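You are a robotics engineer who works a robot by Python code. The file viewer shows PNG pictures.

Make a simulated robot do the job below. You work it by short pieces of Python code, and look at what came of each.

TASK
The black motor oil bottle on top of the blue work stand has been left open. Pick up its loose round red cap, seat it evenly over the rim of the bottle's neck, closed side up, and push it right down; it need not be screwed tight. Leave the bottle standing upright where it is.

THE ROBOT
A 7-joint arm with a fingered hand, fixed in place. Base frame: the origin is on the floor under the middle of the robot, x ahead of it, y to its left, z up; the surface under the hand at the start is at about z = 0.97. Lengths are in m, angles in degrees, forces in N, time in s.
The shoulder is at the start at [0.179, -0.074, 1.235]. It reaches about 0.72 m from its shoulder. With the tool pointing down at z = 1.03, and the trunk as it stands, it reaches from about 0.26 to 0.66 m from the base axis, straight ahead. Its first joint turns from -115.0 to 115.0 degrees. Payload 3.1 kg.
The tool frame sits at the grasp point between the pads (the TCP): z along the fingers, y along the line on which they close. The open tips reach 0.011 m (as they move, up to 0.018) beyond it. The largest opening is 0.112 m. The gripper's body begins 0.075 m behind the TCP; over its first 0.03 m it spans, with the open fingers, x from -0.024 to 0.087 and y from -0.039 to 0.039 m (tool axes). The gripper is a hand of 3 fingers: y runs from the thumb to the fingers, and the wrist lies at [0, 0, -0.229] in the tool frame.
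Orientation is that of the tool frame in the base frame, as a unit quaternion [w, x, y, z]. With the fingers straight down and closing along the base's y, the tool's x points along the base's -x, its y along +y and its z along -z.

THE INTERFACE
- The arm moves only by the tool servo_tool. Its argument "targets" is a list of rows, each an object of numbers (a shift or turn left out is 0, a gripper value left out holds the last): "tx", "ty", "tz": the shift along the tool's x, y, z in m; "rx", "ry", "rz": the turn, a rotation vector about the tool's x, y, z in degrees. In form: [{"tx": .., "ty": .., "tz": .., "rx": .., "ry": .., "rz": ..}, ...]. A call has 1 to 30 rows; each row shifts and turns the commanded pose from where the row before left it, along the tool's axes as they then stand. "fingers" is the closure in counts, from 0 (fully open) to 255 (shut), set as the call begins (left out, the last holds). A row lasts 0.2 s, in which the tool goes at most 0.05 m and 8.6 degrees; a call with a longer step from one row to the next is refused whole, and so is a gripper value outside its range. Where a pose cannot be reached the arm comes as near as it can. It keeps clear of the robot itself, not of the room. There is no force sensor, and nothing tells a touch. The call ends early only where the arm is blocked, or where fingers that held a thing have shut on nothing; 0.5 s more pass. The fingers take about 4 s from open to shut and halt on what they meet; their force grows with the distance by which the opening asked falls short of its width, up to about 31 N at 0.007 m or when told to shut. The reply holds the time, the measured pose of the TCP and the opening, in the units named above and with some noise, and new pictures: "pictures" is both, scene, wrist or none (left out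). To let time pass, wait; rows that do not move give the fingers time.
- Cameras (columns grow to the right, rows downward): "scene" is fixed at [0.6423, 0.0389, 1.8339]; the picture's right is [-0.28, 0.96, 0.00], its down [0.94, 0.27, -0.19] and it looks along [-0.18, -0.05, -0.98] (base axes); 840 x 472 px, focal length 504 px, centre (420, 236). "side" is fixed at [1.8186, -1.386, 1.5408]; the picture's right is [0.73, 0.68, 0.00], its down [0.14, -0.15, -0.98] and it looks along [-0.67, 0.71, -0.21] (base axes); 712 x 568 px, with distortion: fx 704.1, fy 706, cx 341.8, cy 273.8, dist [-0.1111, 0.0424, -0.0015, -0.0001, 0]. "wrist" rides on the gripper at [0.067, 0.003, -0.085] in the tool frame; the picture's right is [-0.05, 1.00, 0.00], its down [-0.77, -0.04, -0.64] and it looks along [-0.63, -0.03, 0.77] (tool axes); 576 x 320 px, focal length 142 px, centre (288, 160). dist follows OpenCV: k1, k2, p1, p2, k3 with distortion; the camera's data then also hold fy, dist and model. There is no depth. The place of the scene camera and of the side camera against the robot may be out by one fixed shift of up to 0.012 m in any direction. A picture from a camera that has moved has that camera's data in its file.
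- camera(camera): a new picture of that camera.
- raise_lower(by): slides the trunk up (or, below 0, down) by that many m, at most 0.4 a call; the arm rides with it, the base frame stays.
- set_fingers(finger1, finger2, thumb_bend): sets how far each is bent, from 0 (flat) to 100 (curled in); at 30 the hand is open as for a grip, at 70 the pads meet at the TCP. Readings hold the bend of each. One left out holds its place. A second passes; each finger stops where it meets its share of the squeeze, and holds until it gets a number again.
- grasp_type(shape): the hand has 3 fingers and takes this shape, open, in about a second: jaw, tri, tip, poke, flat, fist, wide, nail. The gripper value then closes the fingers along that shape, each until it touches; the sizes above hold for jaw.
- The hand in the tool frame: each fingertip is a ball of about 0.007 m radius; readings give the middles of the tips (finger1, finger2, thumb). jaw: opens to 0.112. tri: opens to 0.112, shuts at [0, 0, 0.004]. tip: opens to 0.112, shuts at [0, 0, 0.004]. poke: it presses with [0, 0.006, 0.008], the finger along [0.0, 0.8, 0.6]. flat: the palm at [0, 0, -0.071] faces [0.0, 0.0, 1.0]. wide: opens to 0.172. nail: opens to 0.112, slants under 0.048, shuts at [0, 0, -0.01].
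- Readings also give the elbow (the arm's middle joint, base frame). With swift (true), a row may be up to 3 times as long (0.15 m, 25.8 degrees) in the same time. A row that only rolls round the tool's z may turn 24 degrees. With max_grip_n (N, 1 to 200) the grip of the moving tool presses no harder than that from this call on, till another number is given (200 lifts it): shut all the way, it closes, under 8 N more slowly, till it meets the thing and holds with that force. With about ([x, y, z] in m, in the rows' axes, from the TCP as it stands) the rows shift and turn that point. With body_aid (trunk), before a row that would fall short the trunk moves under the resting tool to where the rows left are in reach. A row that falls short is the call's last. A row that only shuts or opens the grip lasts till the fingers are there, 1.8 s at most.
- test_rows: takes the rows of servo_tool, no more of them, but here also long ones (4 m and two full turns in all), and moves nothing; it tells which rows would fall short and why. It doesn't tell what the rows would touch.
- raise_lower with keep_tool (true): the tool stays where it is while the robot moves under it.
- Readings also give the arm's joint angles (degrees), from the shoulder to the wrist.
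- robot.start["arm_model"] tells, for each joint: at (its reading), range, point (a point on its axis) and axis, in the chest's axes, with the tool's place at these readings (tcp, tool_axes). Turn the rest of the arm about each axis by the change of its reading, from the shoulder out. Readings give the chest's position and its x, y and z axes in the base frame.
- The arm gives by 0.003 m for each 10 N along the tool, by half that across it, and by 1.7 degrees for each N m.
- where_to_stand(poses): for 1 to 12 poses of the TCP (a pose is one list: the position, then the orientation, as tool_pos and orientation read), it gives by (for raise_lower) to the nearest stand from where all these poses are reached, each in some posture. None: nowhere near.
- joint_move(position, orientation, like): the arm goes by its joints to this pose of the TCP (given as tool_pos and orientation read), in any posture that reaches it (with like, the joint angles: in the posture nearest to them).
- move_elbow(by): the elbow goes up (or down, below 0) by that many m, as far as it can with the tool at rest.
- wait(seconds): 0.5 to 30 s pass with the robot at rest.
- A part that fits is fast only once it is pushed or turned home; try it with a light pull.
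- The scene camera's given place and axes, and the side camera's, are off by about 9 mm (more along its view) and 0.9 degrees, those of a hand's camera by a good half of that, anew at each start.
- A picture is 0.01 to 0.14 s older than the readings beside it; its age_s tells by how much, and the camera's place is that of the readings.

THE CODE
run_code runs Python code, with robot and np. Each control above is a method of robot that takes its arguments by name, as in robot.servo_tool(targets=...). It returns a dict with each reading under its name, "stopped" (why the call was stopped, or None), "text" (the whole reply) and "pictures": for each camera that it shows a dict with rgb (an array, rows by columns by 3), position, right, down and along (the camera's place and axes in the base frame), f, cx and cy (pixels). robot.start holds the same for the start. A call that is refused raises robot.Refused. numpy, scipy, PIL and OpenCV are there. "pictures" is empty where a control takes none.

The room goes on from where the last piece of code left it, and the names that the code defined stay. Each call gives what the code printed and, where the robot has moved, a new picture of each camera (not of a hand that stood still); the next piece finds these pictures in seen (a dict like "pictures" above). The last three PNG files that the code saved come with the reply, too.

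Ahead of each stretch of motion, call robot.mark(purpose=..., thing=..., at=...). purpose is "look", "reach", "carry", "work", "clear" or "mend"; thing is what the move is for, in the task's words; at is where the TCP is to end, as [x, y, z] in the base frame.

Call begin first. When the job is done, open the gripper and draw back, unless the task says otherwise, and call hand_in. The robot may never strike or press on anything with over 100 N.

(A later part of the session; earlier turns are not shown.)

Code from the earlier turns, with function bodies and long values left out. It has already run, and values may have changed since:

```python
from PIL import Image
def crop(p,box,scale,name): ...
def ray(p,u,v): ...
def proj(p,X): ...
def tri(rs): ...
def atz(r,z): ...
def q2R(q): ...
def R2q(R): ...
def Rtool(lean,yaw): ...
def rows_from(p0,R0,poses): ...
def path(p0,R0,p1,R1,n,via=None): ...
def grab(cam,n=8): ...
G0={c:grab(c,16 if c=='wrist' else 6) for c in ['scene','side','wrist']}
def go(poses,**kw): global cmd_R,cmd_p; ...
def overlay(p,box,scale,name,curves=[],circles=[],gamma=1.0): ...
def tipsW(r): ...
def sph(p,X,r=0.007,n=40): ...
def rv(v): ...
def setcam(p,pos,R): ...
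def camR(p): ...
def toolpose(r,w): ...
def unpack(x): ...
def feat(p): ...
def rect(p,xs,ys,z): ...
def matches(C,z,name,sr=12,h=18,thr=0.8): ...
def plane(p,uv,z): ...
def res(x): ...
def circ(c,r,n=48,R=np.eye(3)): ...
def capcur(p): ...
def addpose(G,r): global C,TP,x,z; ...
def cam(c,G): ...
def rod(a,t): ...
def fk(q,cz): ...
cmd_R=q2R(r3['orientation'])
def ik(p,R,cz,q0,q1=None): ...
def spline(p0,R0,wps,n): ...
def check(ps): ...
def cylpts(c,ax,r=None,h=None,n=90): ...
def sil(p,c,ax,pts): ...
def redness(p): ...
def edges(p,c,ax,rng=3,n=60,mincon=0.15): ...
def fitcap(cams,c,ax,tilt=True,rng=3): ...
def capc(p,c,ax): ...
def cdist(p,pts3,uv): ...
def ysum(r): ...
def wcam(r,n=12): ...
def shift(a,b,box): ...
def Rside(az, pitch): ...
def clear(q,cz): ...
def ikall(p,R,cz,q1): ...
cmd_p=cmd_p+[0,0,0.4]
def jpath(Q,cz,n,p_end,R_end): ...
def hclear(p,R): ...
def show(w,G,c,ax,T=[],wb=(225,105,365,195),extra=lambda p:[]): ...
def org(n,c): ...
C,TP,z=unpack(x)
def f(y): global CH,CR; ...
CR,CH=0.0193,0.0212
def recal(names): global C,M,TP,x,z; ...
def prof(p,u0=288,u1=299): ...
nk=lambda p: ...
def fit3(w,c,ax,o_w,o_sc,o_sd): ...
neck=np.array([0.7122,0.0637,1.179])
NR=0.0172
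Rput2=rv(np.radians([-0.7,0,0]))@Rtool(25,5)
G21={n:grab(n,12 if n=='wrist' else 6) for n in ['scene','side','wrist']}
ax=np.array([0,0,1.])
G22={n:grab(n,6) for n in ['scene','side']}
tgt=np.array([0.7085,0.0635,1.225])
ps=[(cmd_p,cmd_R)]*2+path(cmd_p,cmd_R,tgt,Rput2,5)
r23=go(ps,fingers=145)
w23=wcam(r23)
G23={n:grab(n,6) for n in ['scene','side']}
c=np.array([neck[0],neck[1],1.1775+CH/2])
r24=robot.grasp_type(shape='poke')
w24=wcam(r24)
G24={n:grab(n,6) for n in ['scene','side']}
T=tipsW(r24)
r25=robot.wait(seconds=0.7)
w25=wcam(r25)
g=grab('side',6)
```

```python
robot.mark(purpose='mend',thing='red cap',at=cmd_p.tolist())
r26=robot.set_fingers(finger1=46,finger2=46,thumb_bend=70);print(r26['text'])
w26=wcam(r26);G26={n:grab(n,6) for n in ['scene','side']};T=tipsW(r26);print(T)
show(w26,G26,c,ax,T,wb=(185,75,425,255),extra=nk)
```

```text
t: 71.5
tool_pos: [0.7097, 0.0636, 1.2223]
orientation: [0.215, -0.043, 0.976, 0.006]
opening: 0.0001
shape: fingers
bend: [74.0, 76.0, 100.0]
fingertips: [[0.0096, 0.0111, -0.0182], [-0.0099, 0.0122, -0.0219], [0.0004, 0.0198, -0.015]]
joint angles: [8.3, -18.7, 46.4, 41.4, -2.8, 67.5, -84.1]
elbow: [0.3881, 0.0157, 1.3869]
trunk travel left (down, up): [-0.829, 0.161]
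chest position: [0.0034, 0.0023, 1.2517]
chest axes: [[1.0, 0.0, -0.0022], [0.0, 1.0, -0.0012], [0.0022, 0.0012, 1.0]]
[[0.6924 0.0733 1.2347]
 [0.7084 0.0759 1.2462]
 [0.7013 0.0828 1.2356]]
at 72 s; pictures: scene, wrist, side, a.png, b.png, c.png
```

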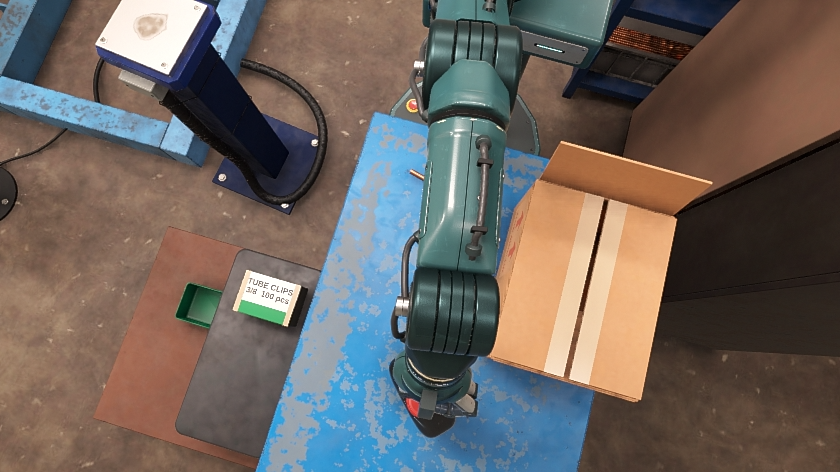

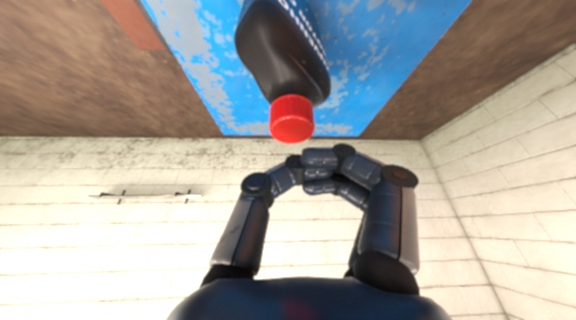

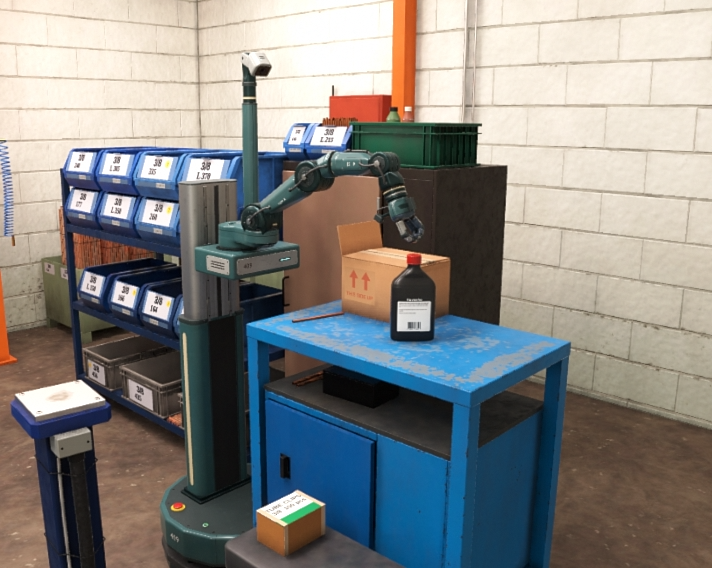

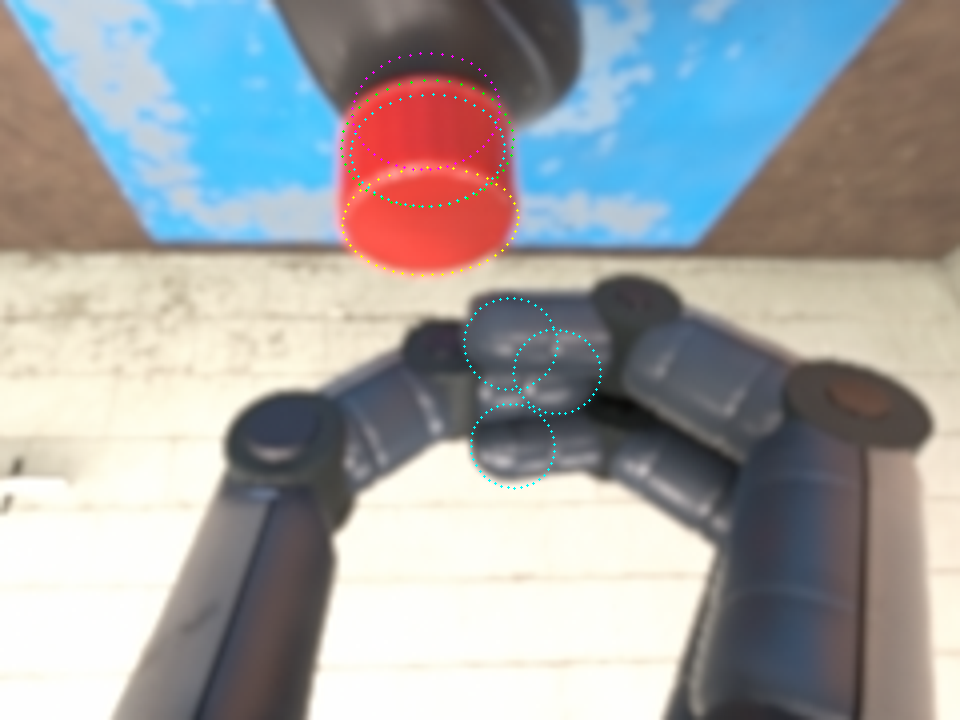

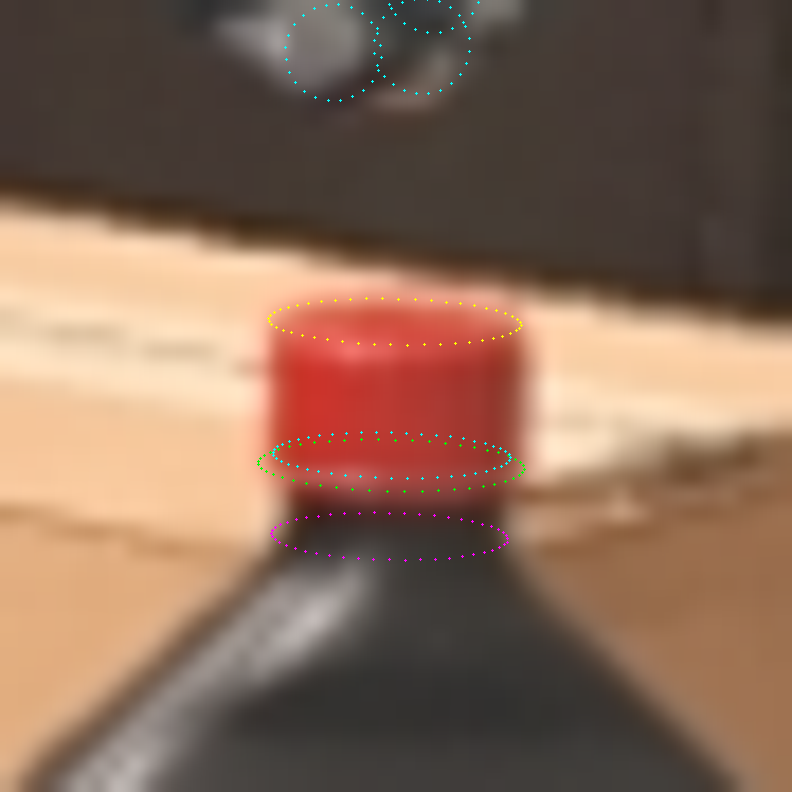

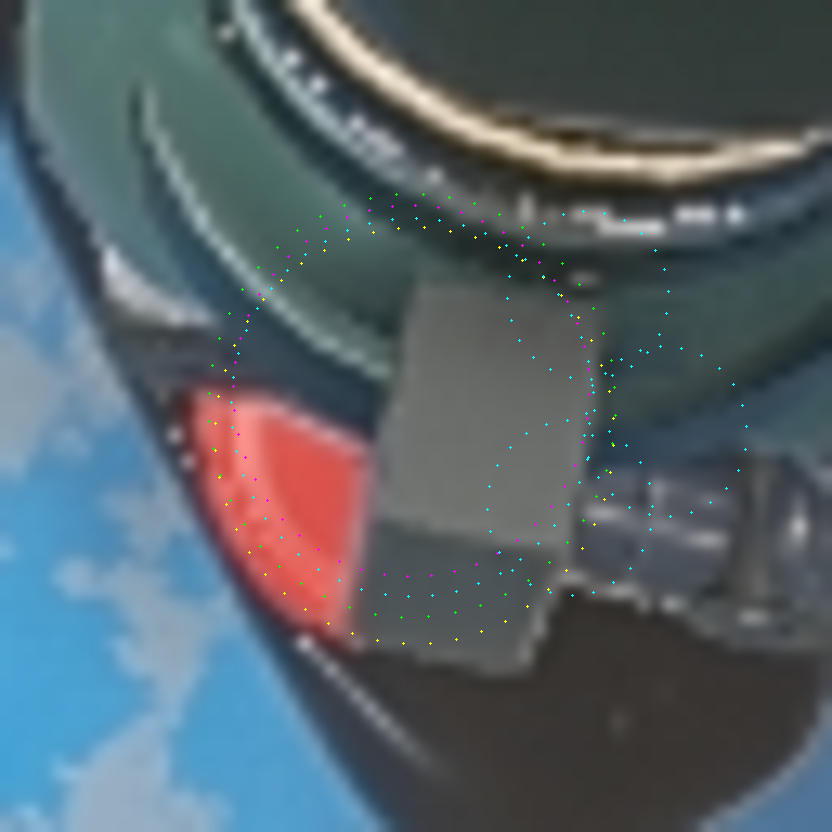

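```python
r27=robot.grasp_type(shape='jaw');print(r27['text'])
```

```text
t: 72.4
tool_pos: [0.7097, 0.0636, 1.2223]
orientation: [0.215, -0.043, 0.976, 0.006]
opening: 0.1112
shape: jaw
bend: [31.0, 32.0, 31.0]
fingertips: [[0.0094, 0.0618, 0.0051], [-0.0108, 0.0583, 0.0047], [-0.0006, -0.0608, 0.0047]]
joint angles: [8.3, -18.7, 46.4, 41.4, -2.8, 67.5, -84.1]
elbow: [0.3881, 0.0157, 1.3869]
trunk travel left (down, up): [-0.829, 0.161]
chest position: [0.0034, 0.0023, 1.2517]
chest axes: [[1.0, 0.0, -0.0022], [0.0, 1.0, -0.0012], [0.0022, 0.0012, 1.0]]
at 72 s; pictures: scene, wrist, side
```

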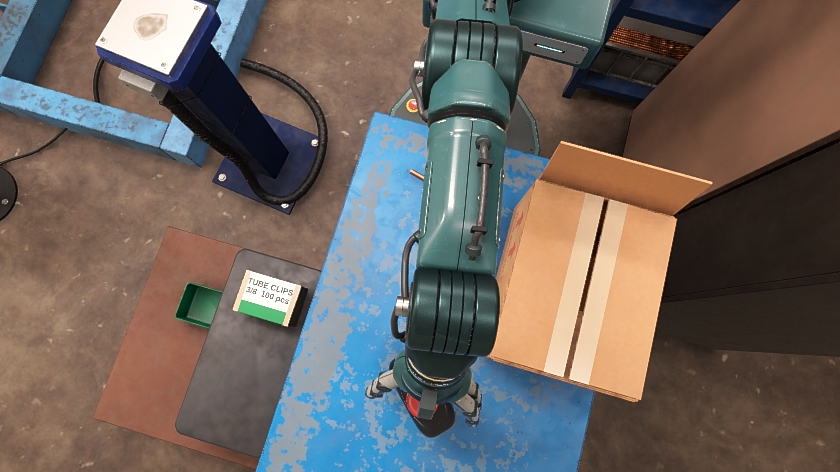

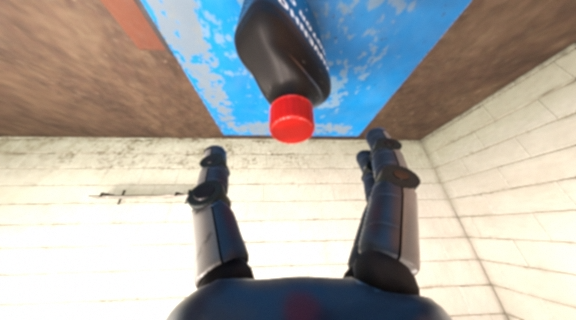

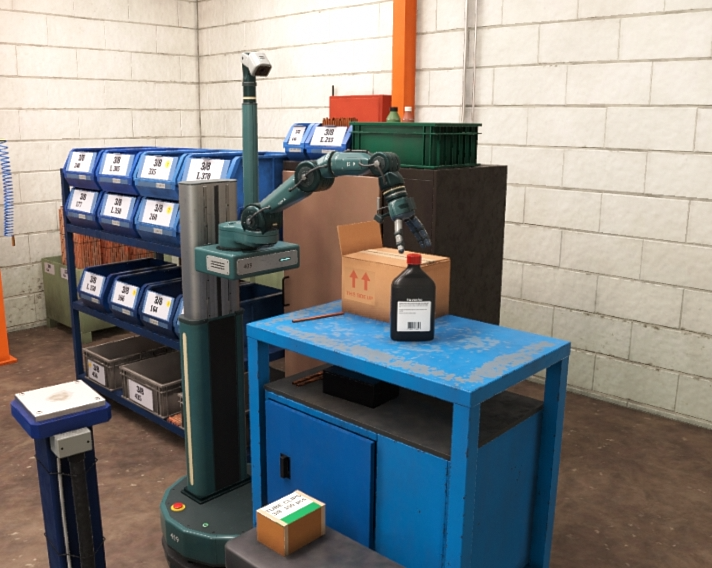

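```python
robot.mark(purpose='work',thing='red cap',at=[0.710,0.071,1.19])
r28=robot.set_fingers(thumb_bend=66);print(r28['text'])
th=np.array(r28['fingertips'][2]);print(tipsW(r28))
if abs(th[1])<0.02:
    tgt=np.array([0.7122,0.0636,1.1985+0.0072+0.002])-Rput2@th-[0.0012,0.0002,-0.0005]
    r29=go(path(cmd_p,cmd_R,tgt,Rput2,5,via=[[tgt[0],tgt[1],cmd_p[2]]]),max_grip_n=200)
    w29=wcam(r29);G29={n:grab(n,6) for n in ['scene','side']};T=tipsW(r29);print(T)
    show(w29,G29,c,ax,T,wb=(215,85,345,190),extra=nk)
```

```text
t: 73.7
tool_pos: [0.7097, 0.0636, 1.2223]
orientation: [0.215, -0.043, 0.976, 0.006]
opening: 0.101
shape: fingers
bend: [30.0, 30.0, 30.0]
fingertips: [[0.0097, 0.0632, 0.0042], [-0.0097, 0.0632, 0.004], [0.0012, -0.0517, 0.0082]]
joint angles: [8.3, -18.7, 46.4, 41.4, -2.8, 67.5, -84.1]
elbow: [0.3881, 0.0157, 1.3869]
trunk travel left (down, up): [-0.829, 0.161]
chest position: [0.0034, 0.0023, 1.2517]
chest axes: [[1.0, 0.0, -0.0022], [0.0, 1.0, -0.0012], [0.0022, 0.0012, 1.0]]
[[0.6972 0.1259 1.214 ]
 [0.7147 0.1275 1.2223]
 [0.7165 0.0122 1.2147]]
at 74 s; pictures: scene, wrist, side
```

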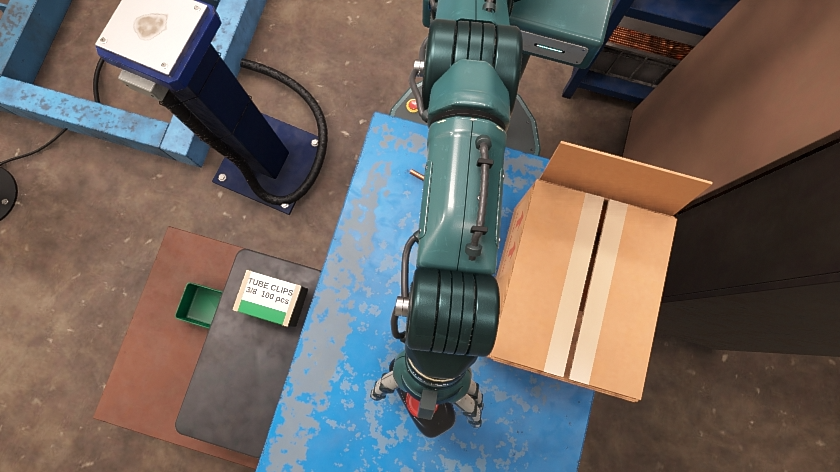

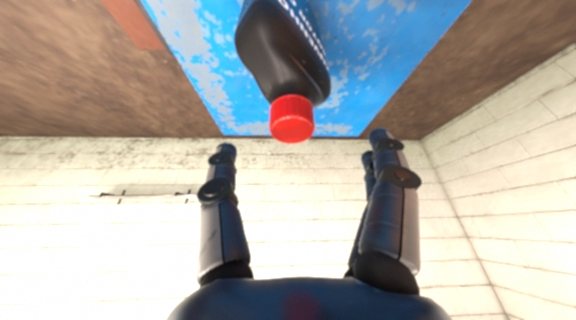

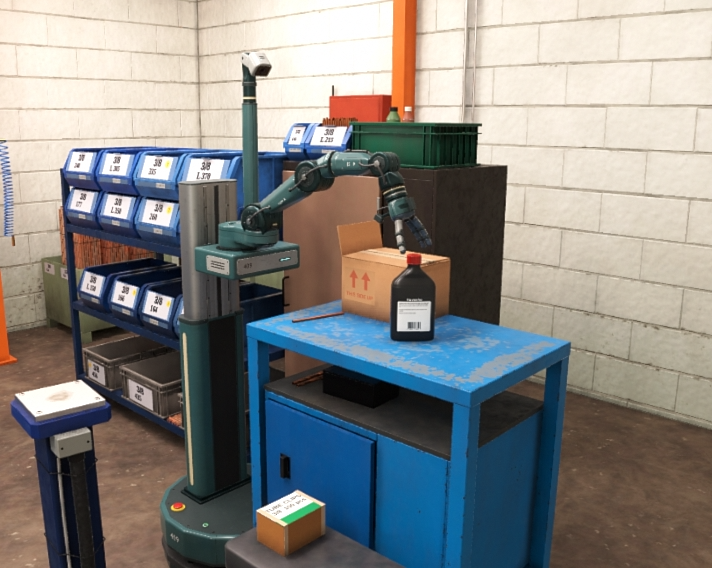

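```python
Rpr=Rtool(25,5)@rv(np.radians([0,0,28]))
mid=np.array([0.005,-0.0005,0.0035])
tgt=np.array([0.7122,0.0636,1.1985+0.007+0.005])-Rpr@mid-[0.0012,0.0002,-0.001];print(tgt)
robot.mark(purpose='work',thing='red cap',at=(tgt-[0,0,0.02]).tolist())
ps=path(cmd_p,cmd_R,tgt,Rpr,17,via=[[tgt[0],tgt[1],cmd_p[2]]])
assert check(ps)
r29=go(ps,fingers=243,max_grip_n=200)
w29=wcam(r29);G29={n:grab(n,6) for n in ['scene','side']};T=tipsW(r29);print(T,(T[0]+T[2])/2)
show(w29,G29,c,ax,T,wb=(225,85,355,190),extra=nk)
```

```text
[0.7139 0.0617 1.2166]
max step 0.0008 2.08
every row is in reach
fingertips at the last pose, as now bent (base frame): [[0.73, 0.123, 1.221], [0.747, 0.115, 1.228], [0.7, 0.014, 1.198]]
t: 78.0
tool_pos: [0.7153, 0.0625, 1.2145]
orientation: [0.204, 0.197, 0.957, 0.062]
opening: 0.0052
shape: jaw
bend: [69.0, 68.0, 68.0]
fingertips: [[0.0096, 0.009, 0.0037], [-0.0097, 0.0091, 0.0038], [-0.0001, -0.0105, 0.0023]]
joint angles: [5.2, -13.9, 47.4, 41.7, -1.4, 66.2, -57.8]
elbow: [0.3916, 0.0162, 1.39]
joints allow a turn about the tool's z of: [240.0, -110.0]
trunk travel left (down, up): [-0.829, 0.161]
chest position: [0.0034, 0.0024, 1.2517]
chest axes: [[1.0, 0.0, -0.0022], [0.0, 1.0, -0.0013], [0.0022, 0.0013, 1.0]]
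cmd [0.7139 0.0617 1.2166] err [ 0.0014  0.0008 -0.0021] [ 0.19  0.4  -0.21]
[[0.7119 0.0747 1.2094]
 [0.7282 0.0671 1.2164]
 [0.7126 0.0529 1.2104]] [0.7123 0.0638 1.2099]
at 78 s; pictures: scene, wrist, side, a.png, b.png, c.png
```

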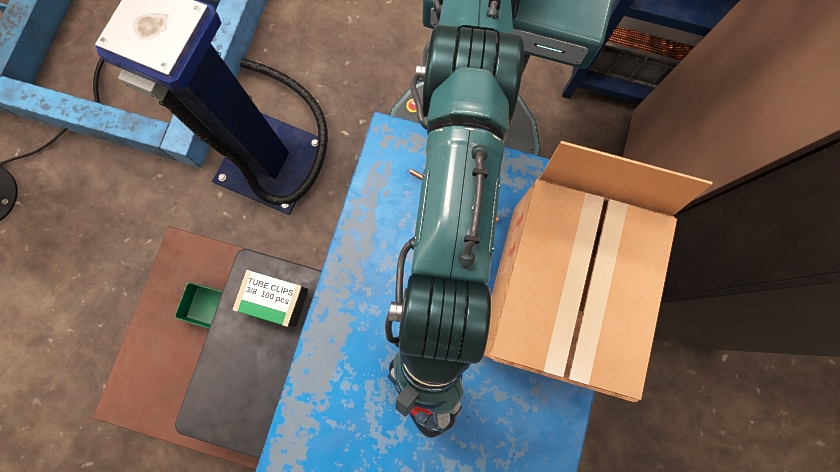

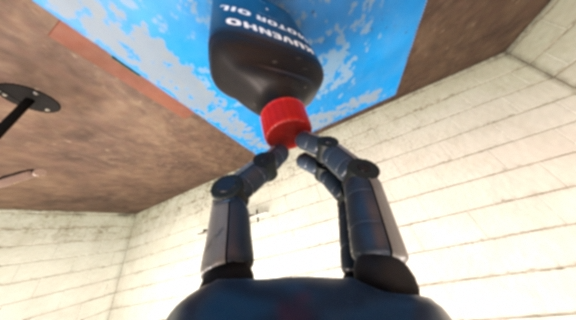

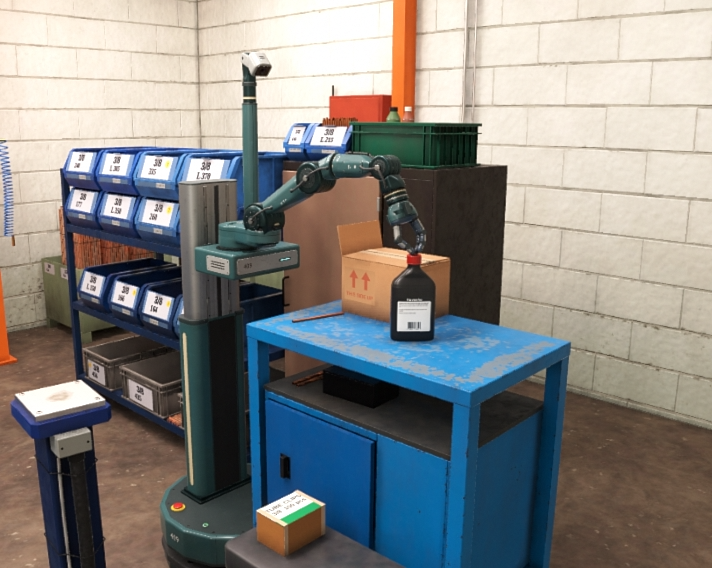

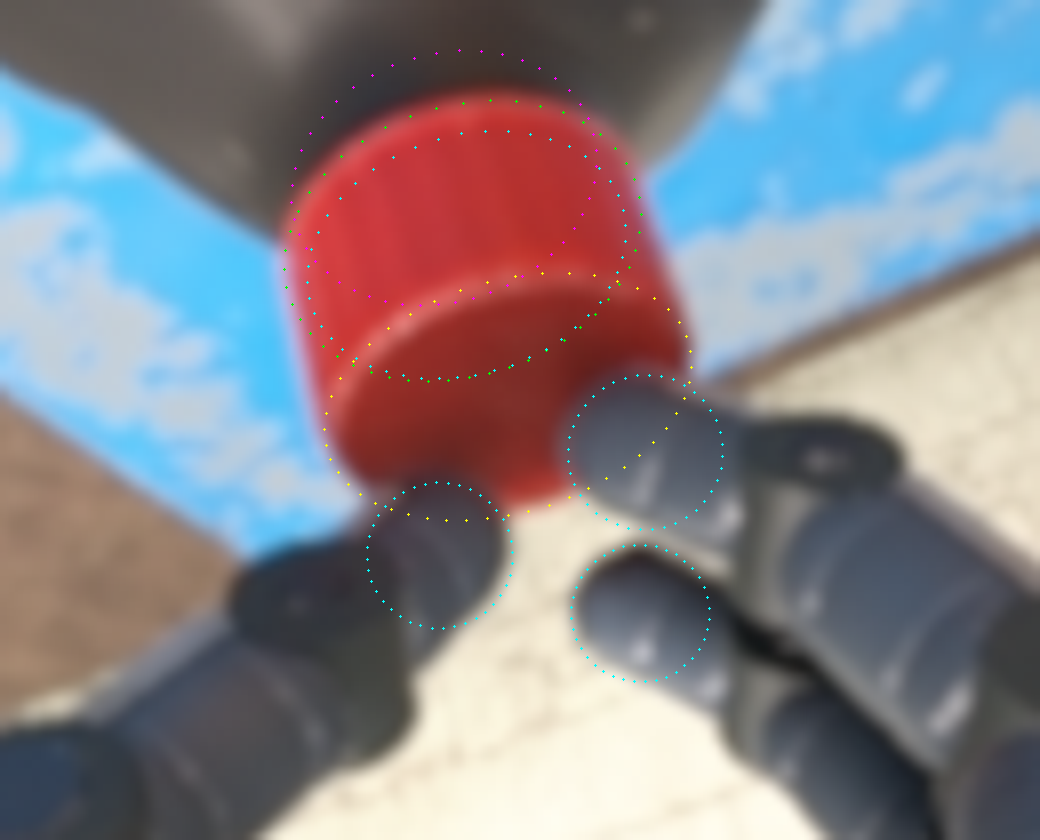

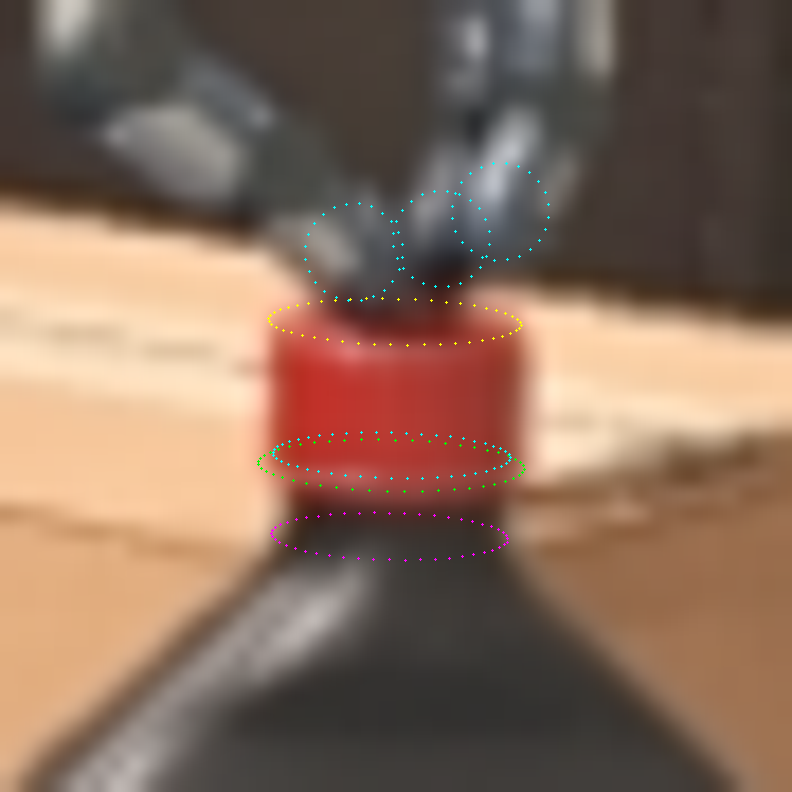

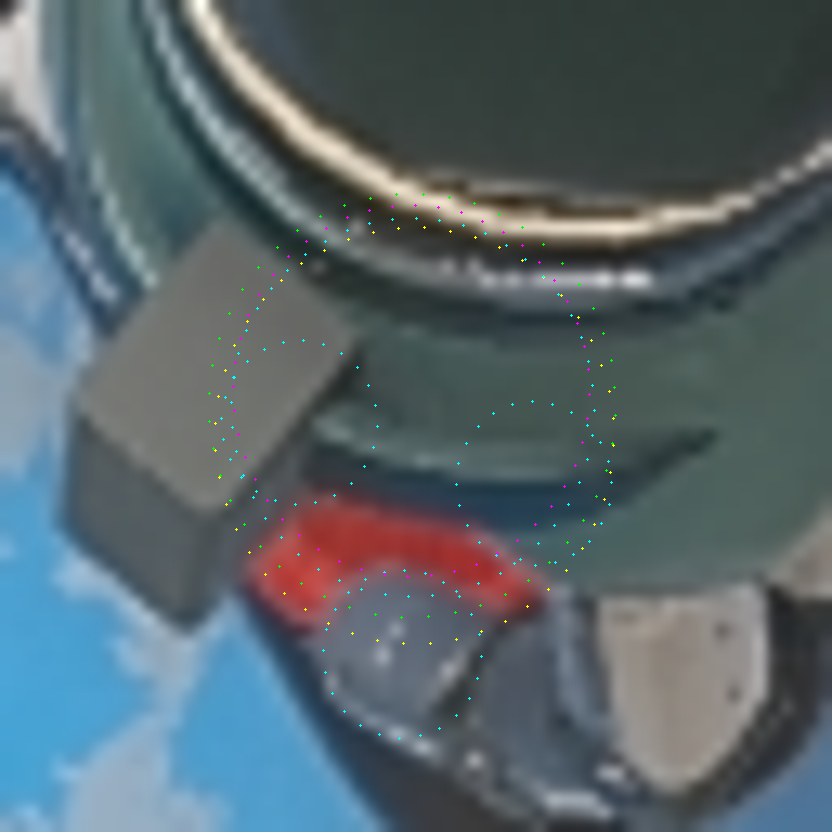

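```python
pr0=cmd_p.copy()
def capz(g):
    a=g['avg'][245:275,411:418].mean(1);red=a[:,0]-a[:,2]*1.0
    i=10+np.argmin(np.gradient(a[:,0])[10:28]);gr=-np.gradient(a[:,0]);v=245.5+i+.5*(gr[i-1]-gr[i+1])/(gr[i-1]-2*gr[i]+gr[i+1])
    return v
v0=capz(G29['side']);print(v0,capz(G23['side']))
def press(d,dx,n):
    r=go(path(cmd_p,cmd_R,pr0+[dx,dx*.09,-d],Rpr,n))
    w=wcam(r);G={k:grab(k,6) for k in ['scene','side']};T=tipsW(r);v=capz(G['side'])
    zb=1.177-(v-v0)*0.00266
    print('tips',T[0],T[2],'cap rim row',v,'rim z',zb)
    show(w,G,np.array([neck[0],neck[1],zb+CH/2]),ax,T,wb=(225,85,355,190),extra=nk);return r,w,G
robot.mark(purpose='work',thing='red cap',at=(pr0-[0,0,0.013]).tolist())
r30,w30,G30=press(0.013,0.0005,7)
```

```text
264.635102391243 264.62037036567926
t: 79.9
tool_pos: [0.7143, 0.0608, 1.2134]
orientation: [0.213, 0.197, 0.955, 0.066]
opening: 0.0053
shape: jaw
bend: [67.0, 68.0, 69.0]
fingertips: [[0.0107, 0.0108, 0.0036], [-0.0097, 0.0091, 0.0038], [-0.0003, -0.0085, 0.0028]]
joint angles: [6.0, -14.8, 46.9, 43.9, -1.6, 63.6, -57.4]
elbow: [0.393, 0.017, 1.3877]
joints allow a turn about the tool's z of: [240.0, -110.0]
trunk travel left (down, up): [-0.829, 0.161]
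chest position: [-0.0014, -0.0001, 1.2524]
chest axes: [[1.0, -0.0001, 0.0012], [0.0001, 1.0, -0.0004], [-0.0012, 0.0004, 1.0]]
cmd [0.7144 0.0618 1.2036] err [-0.0001 -0.001   0.0098] [ 0.44 -0.72 -0.23]
tips [0.7107 0.0751 1.2084] [0.7128 0.053  1.2092] cap rim row 264.63387002050877 rim z 1.177003278106153
at 80 s; pictures: scene, wrist, side, a.png, b.png, c.png
```

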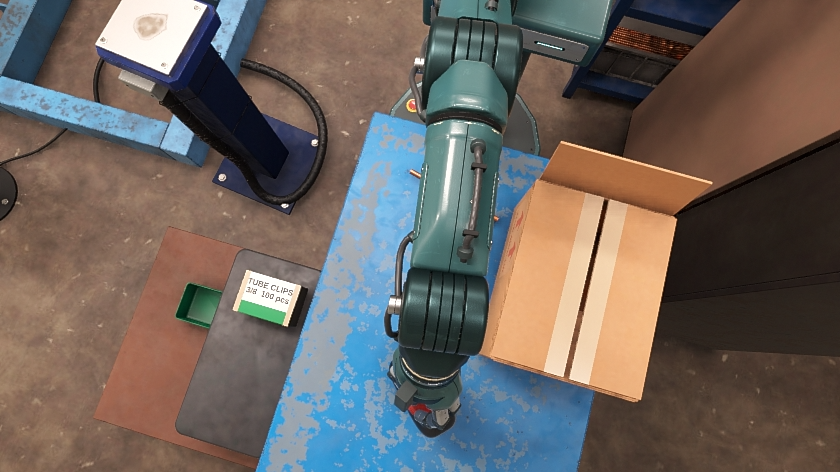

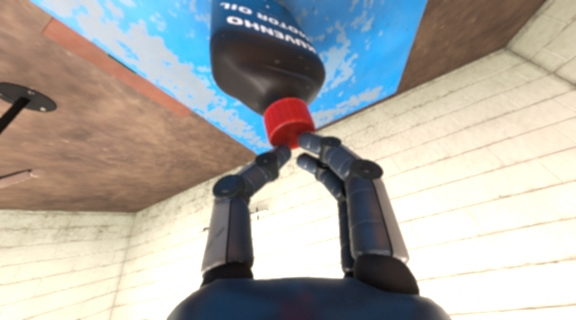

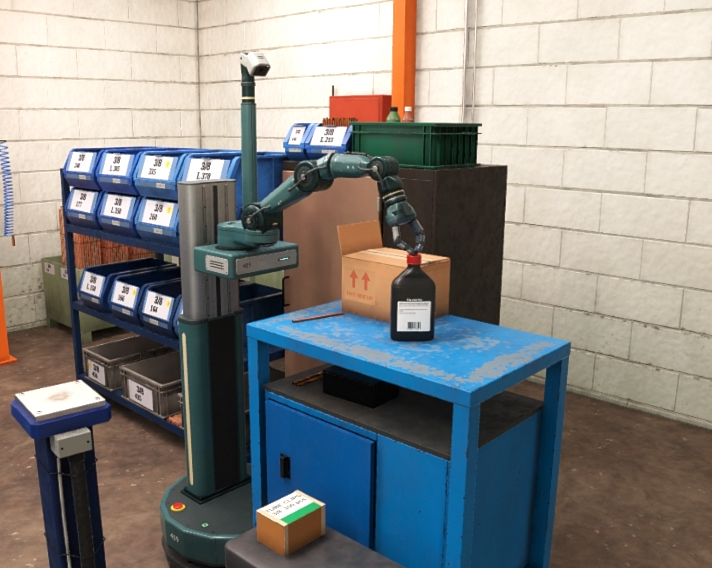

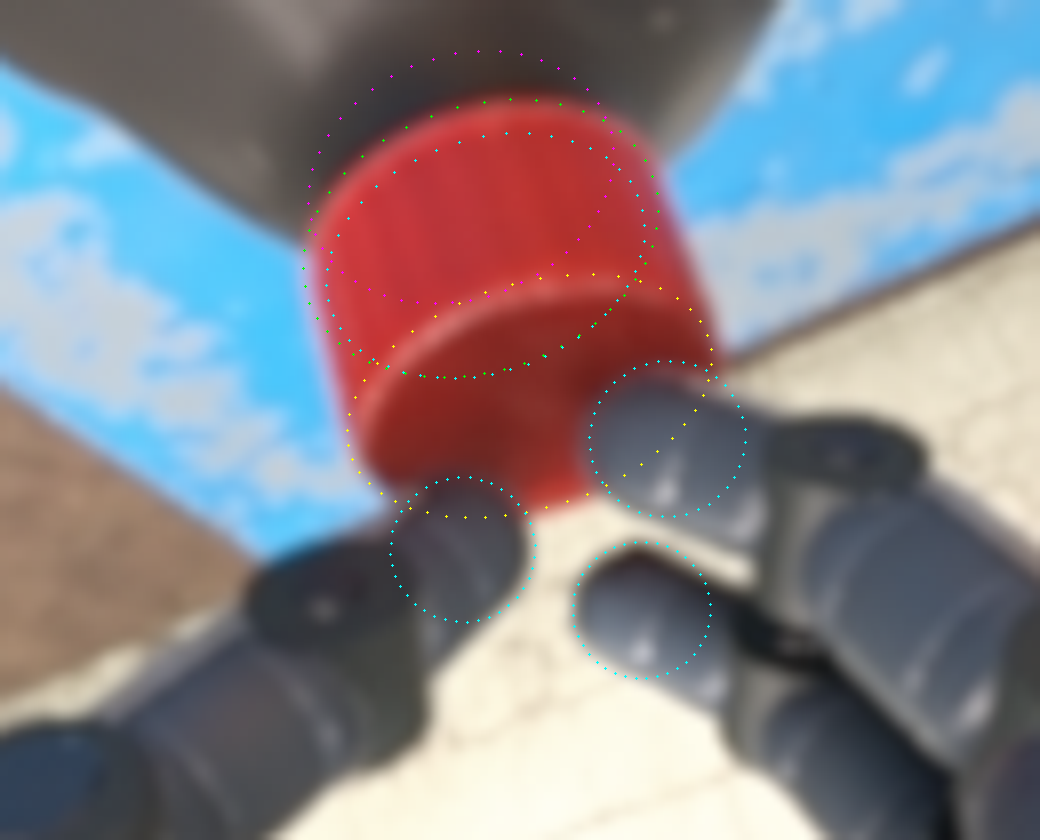

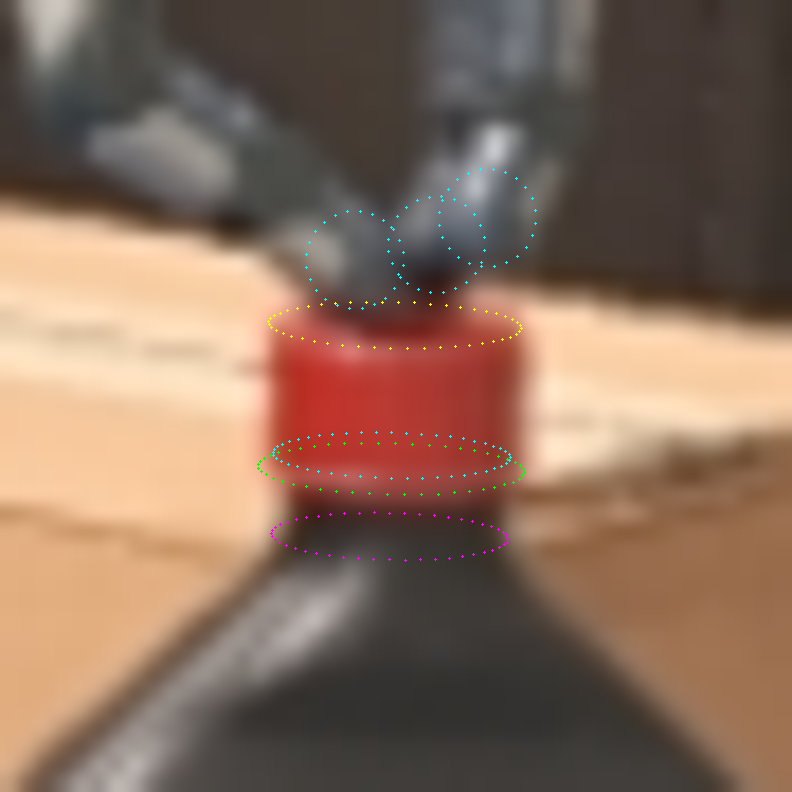

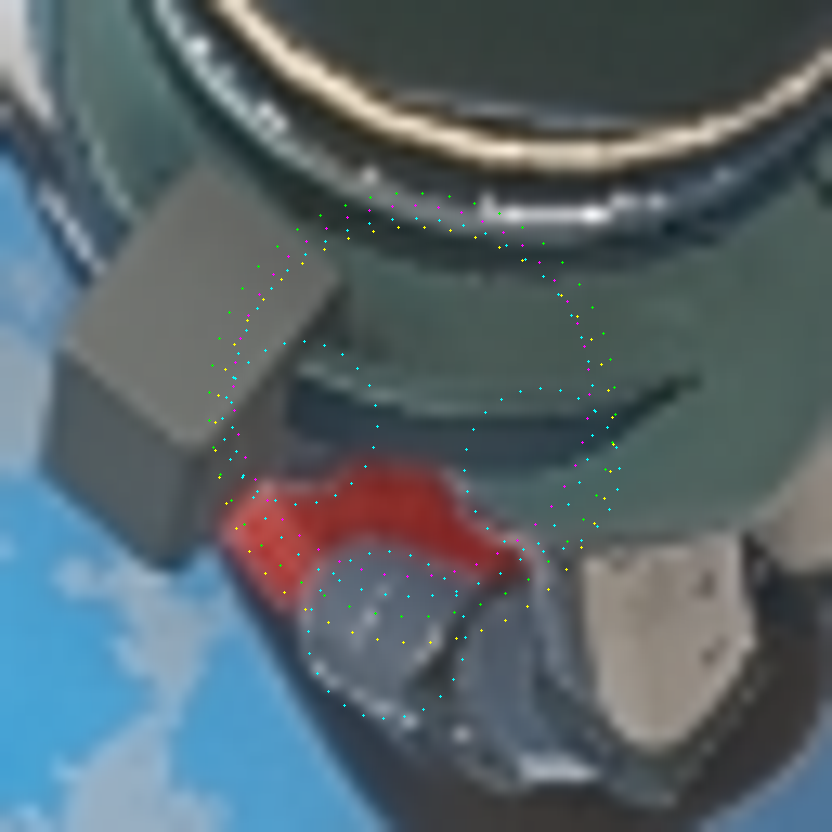

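```python
print('rim rows',[round(capz(g['side']),2) for g in [G21,G22,G23,G29,G30]])
print('bottle side',shift(G0['side'],G30['side'],(388,272,440,300)),shift(G0['side'],G30['side'],(394,300,434,334)),'cap',shift(G29['side'],G30['side'],(404,258,425,270)))
print('bottle scene',shift(G0['scene'],G29['scene'],(420,433,446,442)),shift(G0['scene'],G30['scene'],(420,433,446,442)))
im=Image.new('RGB',(5*252,448))
for i,g in enumerate([G0,G21,G22,G23,G30]): im.paste(overlay(g['side'],(405,246,423,278),14,None,gamma=.8),(252*i,0))
im.save('a.png')
for zz in [1.181,1.179,1.177,1.175,1.17,1.165,1.16]:
    print(zz,'neck far/near',proj(C['side'],circ([*neck[:2],zz],NR))[:,1].min().round(2),'cap near',proj(C['side'],circ([*neck[:2],zz],CR))[:,1].max().round(2))
lin=(G0['side']['avg'][256:276,400:428,0]/255)**2.2
print((lin[:,11:16].mean(1)).round(2))
```

```text
rim rows [np.float64(263.41), np.float64(264.65), np.float64(264.62), np.float64(264.64), np.float64(264.63)]
bottle side [-0.   -0.04  1.  ] [-0.01  0.02  1.  ] cap [-0.03 -0.01  1.  ]
bottle scene [0.07 0.04 0.99] [0.04 0.   1.  ]
1.181 neck far/near 260.28 cap near 262.97
1.179 neck far/near 261.03 cap near 263.73
1.177 neck far/near 261.77 cap near 264.49
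1.175 neck far/near 262.52 cap near 265.25
1.17 neck far/near 264.38 cap near 267.14
1.165 neck far/near 266.23 cap near 269.04
1.16 neck far/near 268.09 cap near 270.93
[0.99 1.   0.87 0.96 0.59 0.07 0.   0.02 0.02 0.02 0.02 0.03 0.06 0.08 0.07 0.05 0.03 0.02 0.01 0.01]
at 80 s; pictures: a.png
```

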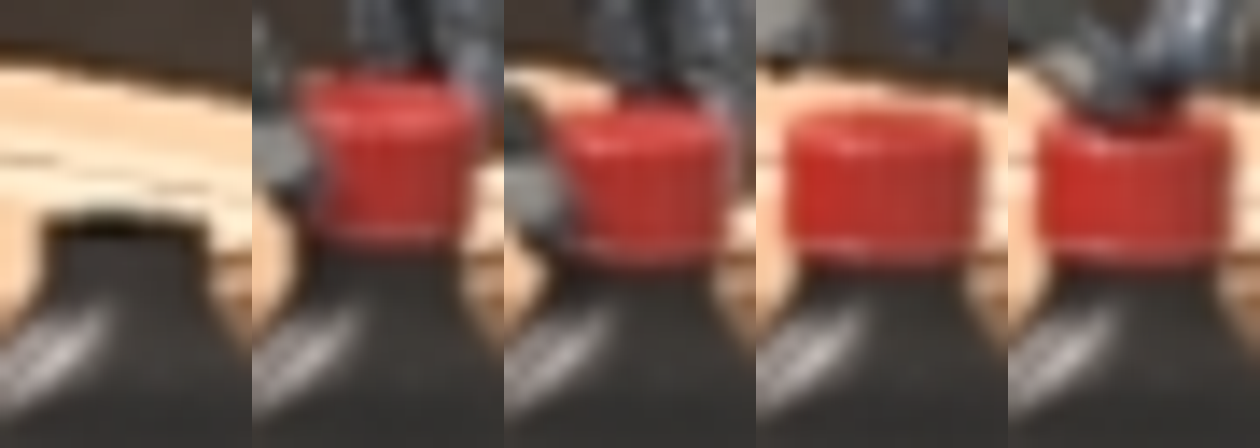

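```python
tgt=pr0+[0.0005,-0.0004,-0.018]
robot.mark(purpose='work',thing='red cap',at=tgt.tolist())
r31=go(path(cmd_p,cmd_R,tgt,Rpr,4))
w31=wcam(r31);G31={k:grab(k,6) for k in ['scene','side']};T=tipsW(r31)
print(T,capz(G31['side']),shift(G0['side'],G31['side'],(388,272,440,300)),shift(G0['scene'],G31['scene'],(420,433,446,442)))
show(w31,G31,np.array([neck[0],neck[1],1.177+CH/2]),ax,T,wb=(225,85,355,190),extra=nk)
```

```text
t: 81.2
tool_pos: [0.7131, 0.06, 1.2133]
orientation: [0.216, 0.196, 0.954, 0.068]
opening: 0.006
shape: jaw
bend: [68.0, 68.0, 68.0]
fingertips: [[0.0096, 0.0096, 0.004], [-0.0097, 0.0091, 0.0038], [-0.0005, -0.0087, 0.0013]]
joint angles: [6.4, -15.4, 46.2, 45.4, -1.6, 62.3, -57.3]
elbow: [0.3902, 0.013, 1.3884]
joints allow a turn about the tool's z of: [240.0, -120.0]
trunk travel left (down, up): [-0.829, 0.161]
chest position: [-0.0009, 0.0005, 1.2516]
chest axes: [[1.0, 0.0, 0.0019], [0.0, 1.0, -0.0006], [-0.0019, 0.0006, 1.0]]
cmd [0.7144 0.0613 1.1986] err [-0.0013 -0.0013  0.0147] [ 0.58 -1.13 -0.11]
[[0.7102 0.0728 1.2081]
 [0.726  0.0646 1.2156]
 [0.7111 0.0519 1.2105]] 264.5501899346709 [-0.07 -0.13  1.  ] [ 0.11 -0.13  0.98]
at 81 s; pictures: scene, wrist, side, a.png, b.png, c.png
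```

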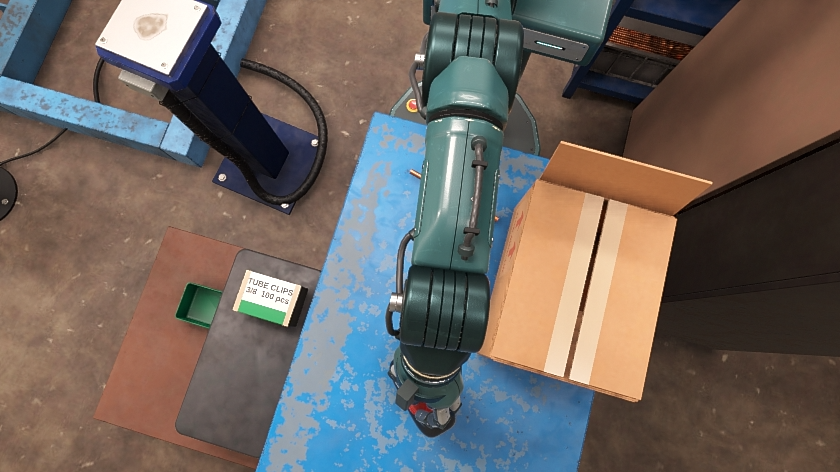

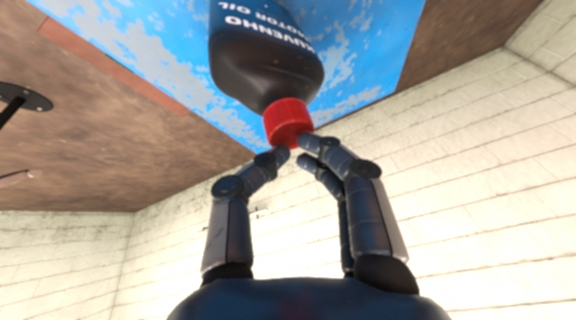

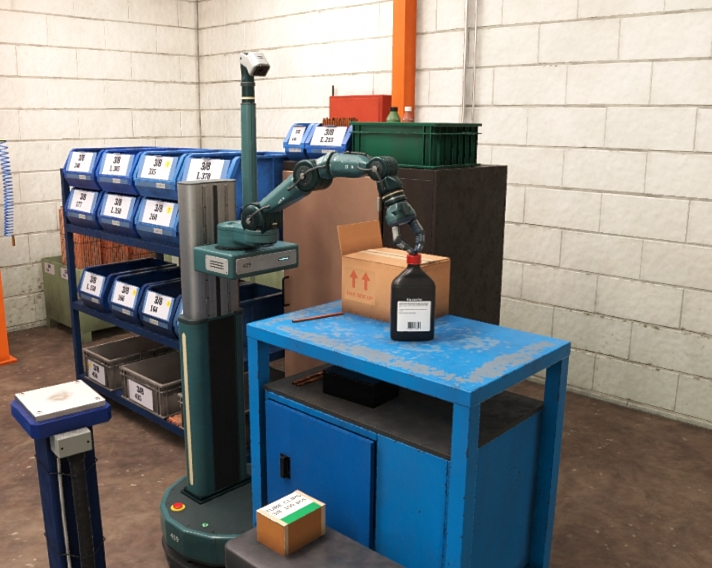

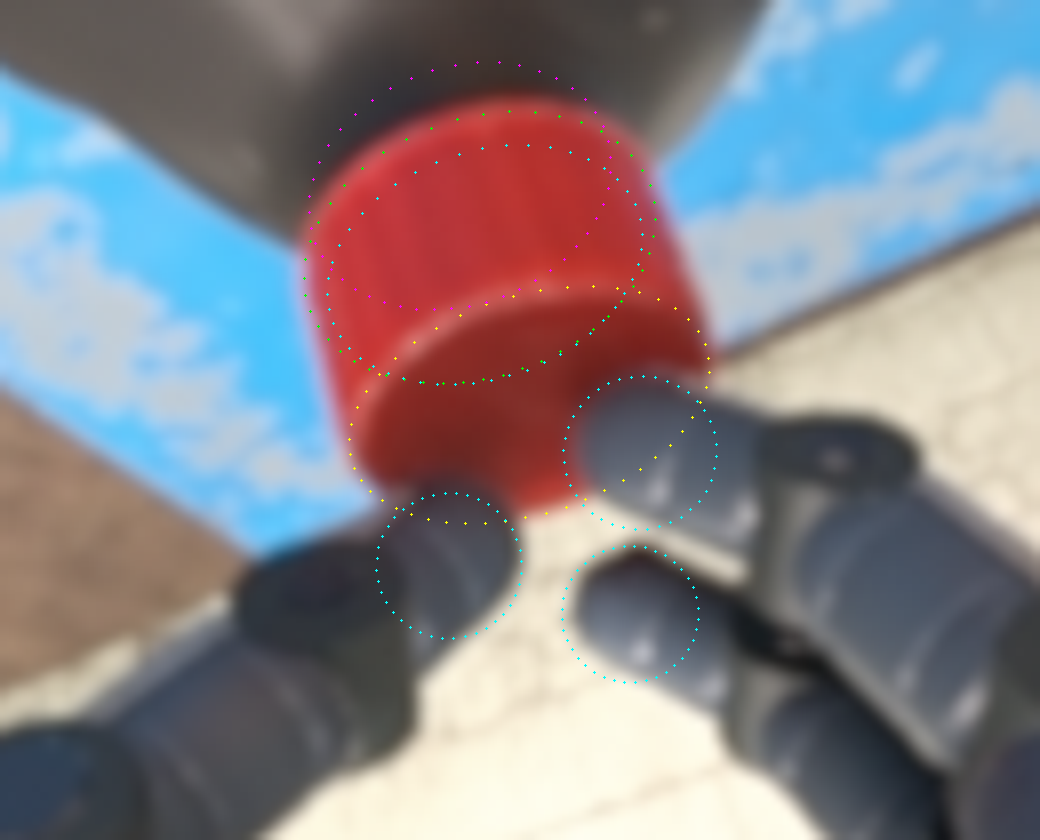

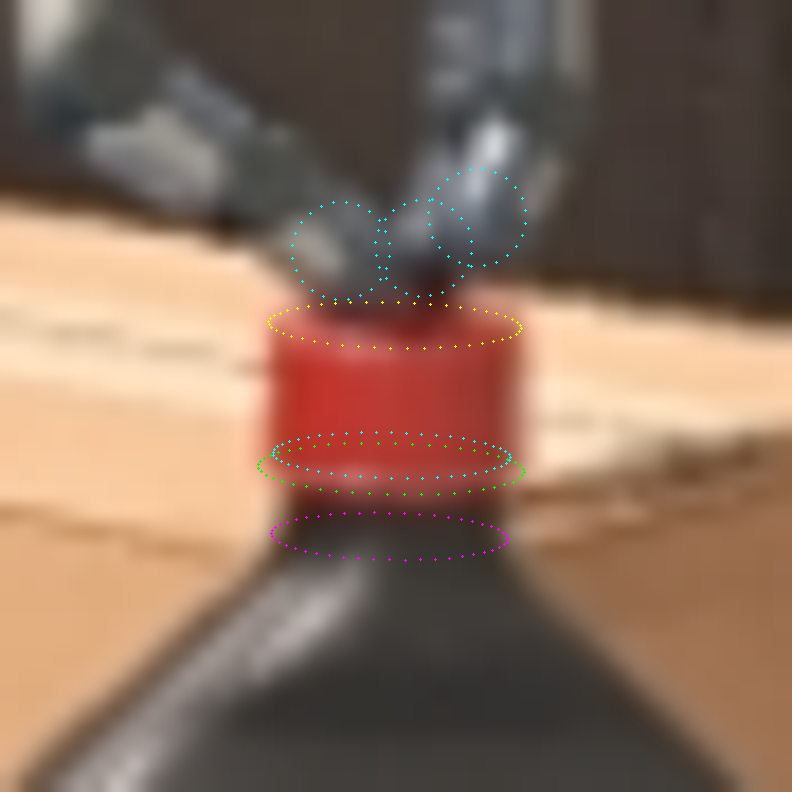

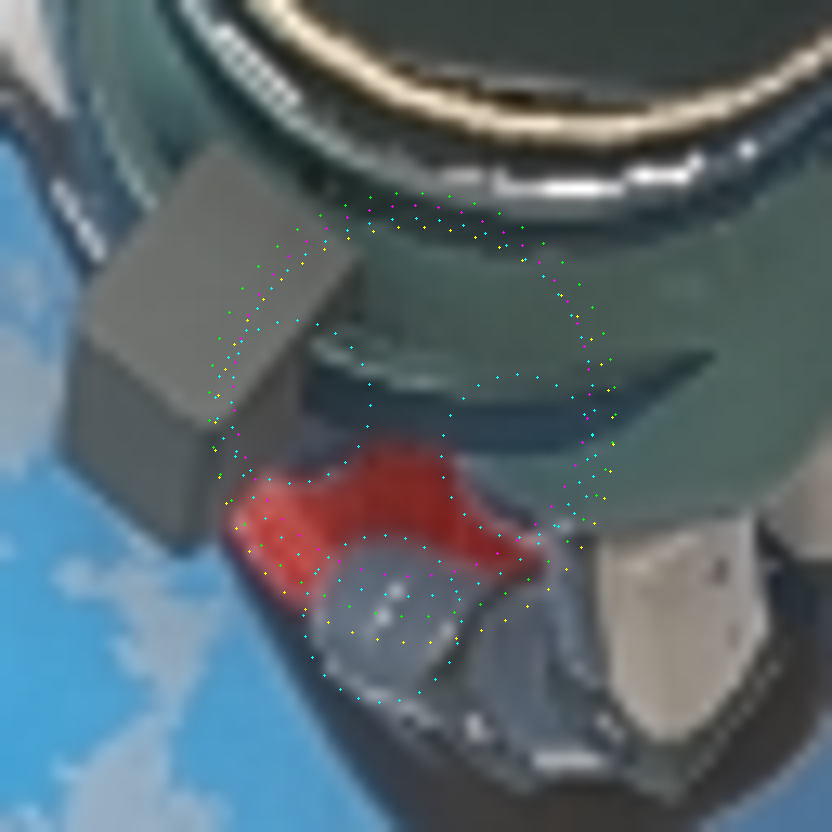

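```python
up=pr0+[-0.001,0,0.006]
gp3=np.array([0.7074,0.0636,1.191])
robot.mark(purpose='work',thing='red cap',at=gp3.tolist())
r=go(path(cmd_p,cmd_R,up,Rpr,6))
over=np.array([0.7074,0.0636,1.221])
ps=path(cmd_p,cmd_R,over,Rput2,8)+path(over,Rput2,gp3,Rput2,6)
assert check(ps)
r32=go(ps,fingers=140,max_grip_n=200)
r33=go([(cmd_p,cmd_R)]*6,fingers=180,max_grip_n=2)
w33=wcam(r33);G33={k:grab(k,6) for k in ['scene','side']};T=tipsW(r33)
print(T,capz(G33['side']),shift(G0['side'],G33['side'],(388,272,440,300)),shift(G0['scene'],G33['scene'],(420,433,446,442)))
cf=np.array([neck[0],neck[1],1.177+CH/2])
show(w33,G33,cf,ax,T,wb=(225,85,355,190),extra=nk)
```

```text
t: 82.9
tool_pos: [0.7131, 0.0614, 1.2206]
orientation: [0.206, 0.198, 0.956, 0.063]
opening: 0.005
shape: jaw
bend: [68.0, 68.0, 67.0]
fingertips: [[0.0103, 0.0087, 0.0046], [-0.0097, 0.0091, 0.0038], [0.0005, -0.0136, 0.0047]]
joint angles: [5.0, -13.7, 46.5, 41.8, -1.5, 66.8, -57.7]
elbow: [0.3894, 0.017, 1.3897]
joints allow a turn about the tool's z of: [240.0, -110.0]
trunk travel left (down, up): [-0.829, 0.161]
chest position: [0.0034, 0.0006, 1.2516]
chest axes: [[1.0, -0.0001, -0.0022], [0.0001, 1.0, -0.0012], [0.0022, 0.0012, 1.0]]
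cmd [0.7129 0.0617 1.2226] err [ 0.0002 -0.0003 -0.002 ] [ 0.29  0.14 -0.34]
max step 0.0061 4.37
every row is in reach
fingertips at the last pose, as now bent (base frame): [[0.701, 0.072, 1.181], [0.719, 0.074, 1.191], [0.712, 0.05, 1.186]]
t: 86.0
tool_pos: [0.7061, 0.0637, 1.1898]
orientation: [0.216, -0.043, 0.975, 0.006]
opening: 0.0493
shape: jaw
bend: [52.0, 52.0, 53.0]
fingertips: [[0.0106, 0.0316, 0.0047], [-0.0099, 0.0316, 0.0043], [0.0003, -0.0331, 0.0043]]
joint angles: [11.5, -23.0, 44.7, 52.7, -3.7, 57.7, -82.2]
elbow: [0.3834, 0.0087, 1.3938]
joints allow a turn about the tool's z of: [270.0, -90.0]
trunk travel left (down, up): [-0.829, 0.161]
chest position: [0.0035, 0.0005, 1.2517]
chest axes: [[1.0, 0.0, -0.0023], [0.0, 1.0, -0.0011], [0.0023, 0.0011, 1.0]]
cmd [0.7074 0.0636 1.191 ] err [-0.0013  0.0001 -0.0012] [ 0.3  -0.   -0.04]
t: 88.0
tool_pos: [0.706, 0.0634, 1.1899]
orientation: [0.216, -0.043, 0.975, 0.006]
opening: 0.0361
shape: jaw
bend: [58.0, 57.0, 57.0]
fingertips: [[0.0105, 0.0233, 0.0041], [-0.0102, 0.025, 0.0038], [0.0003, -0.025, 0.003]]
joint angles: [11.5, -23.0, 44.7, 52.7, -3.6, 57.7, -82.3]
elbow: [0.3834, 0.0087, 1.3938]
joints allow a turn about the tool's z of: [270.0, -90.0]
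trunk travel left (down, up): [-0.829, 0.161]
chest position: [0.0035, 0.0002, 1.2517]
chest axes: [[1.0, 0.0, -0.0023], [0.0, 1.0, -0.0009], [0.0023, 0.0009, 1.0]]
cmd [0.7074 0.0636 1.191 ] err [-0.0014 -0.0002 -0.0011] [ 0.3  -0.   -0.04]
[[0.6962 0.0859 1.1816]
 [0.7146 0.0893 1.1906]
 [0.7092 0.0386 1.1872]] 264.6370037794113 [ 0.04 -0.04  1.  ] [0.07 0.05 0.99]
at 88 s; pictures: scene, wrist, side, a.png, b.png, c.png
```

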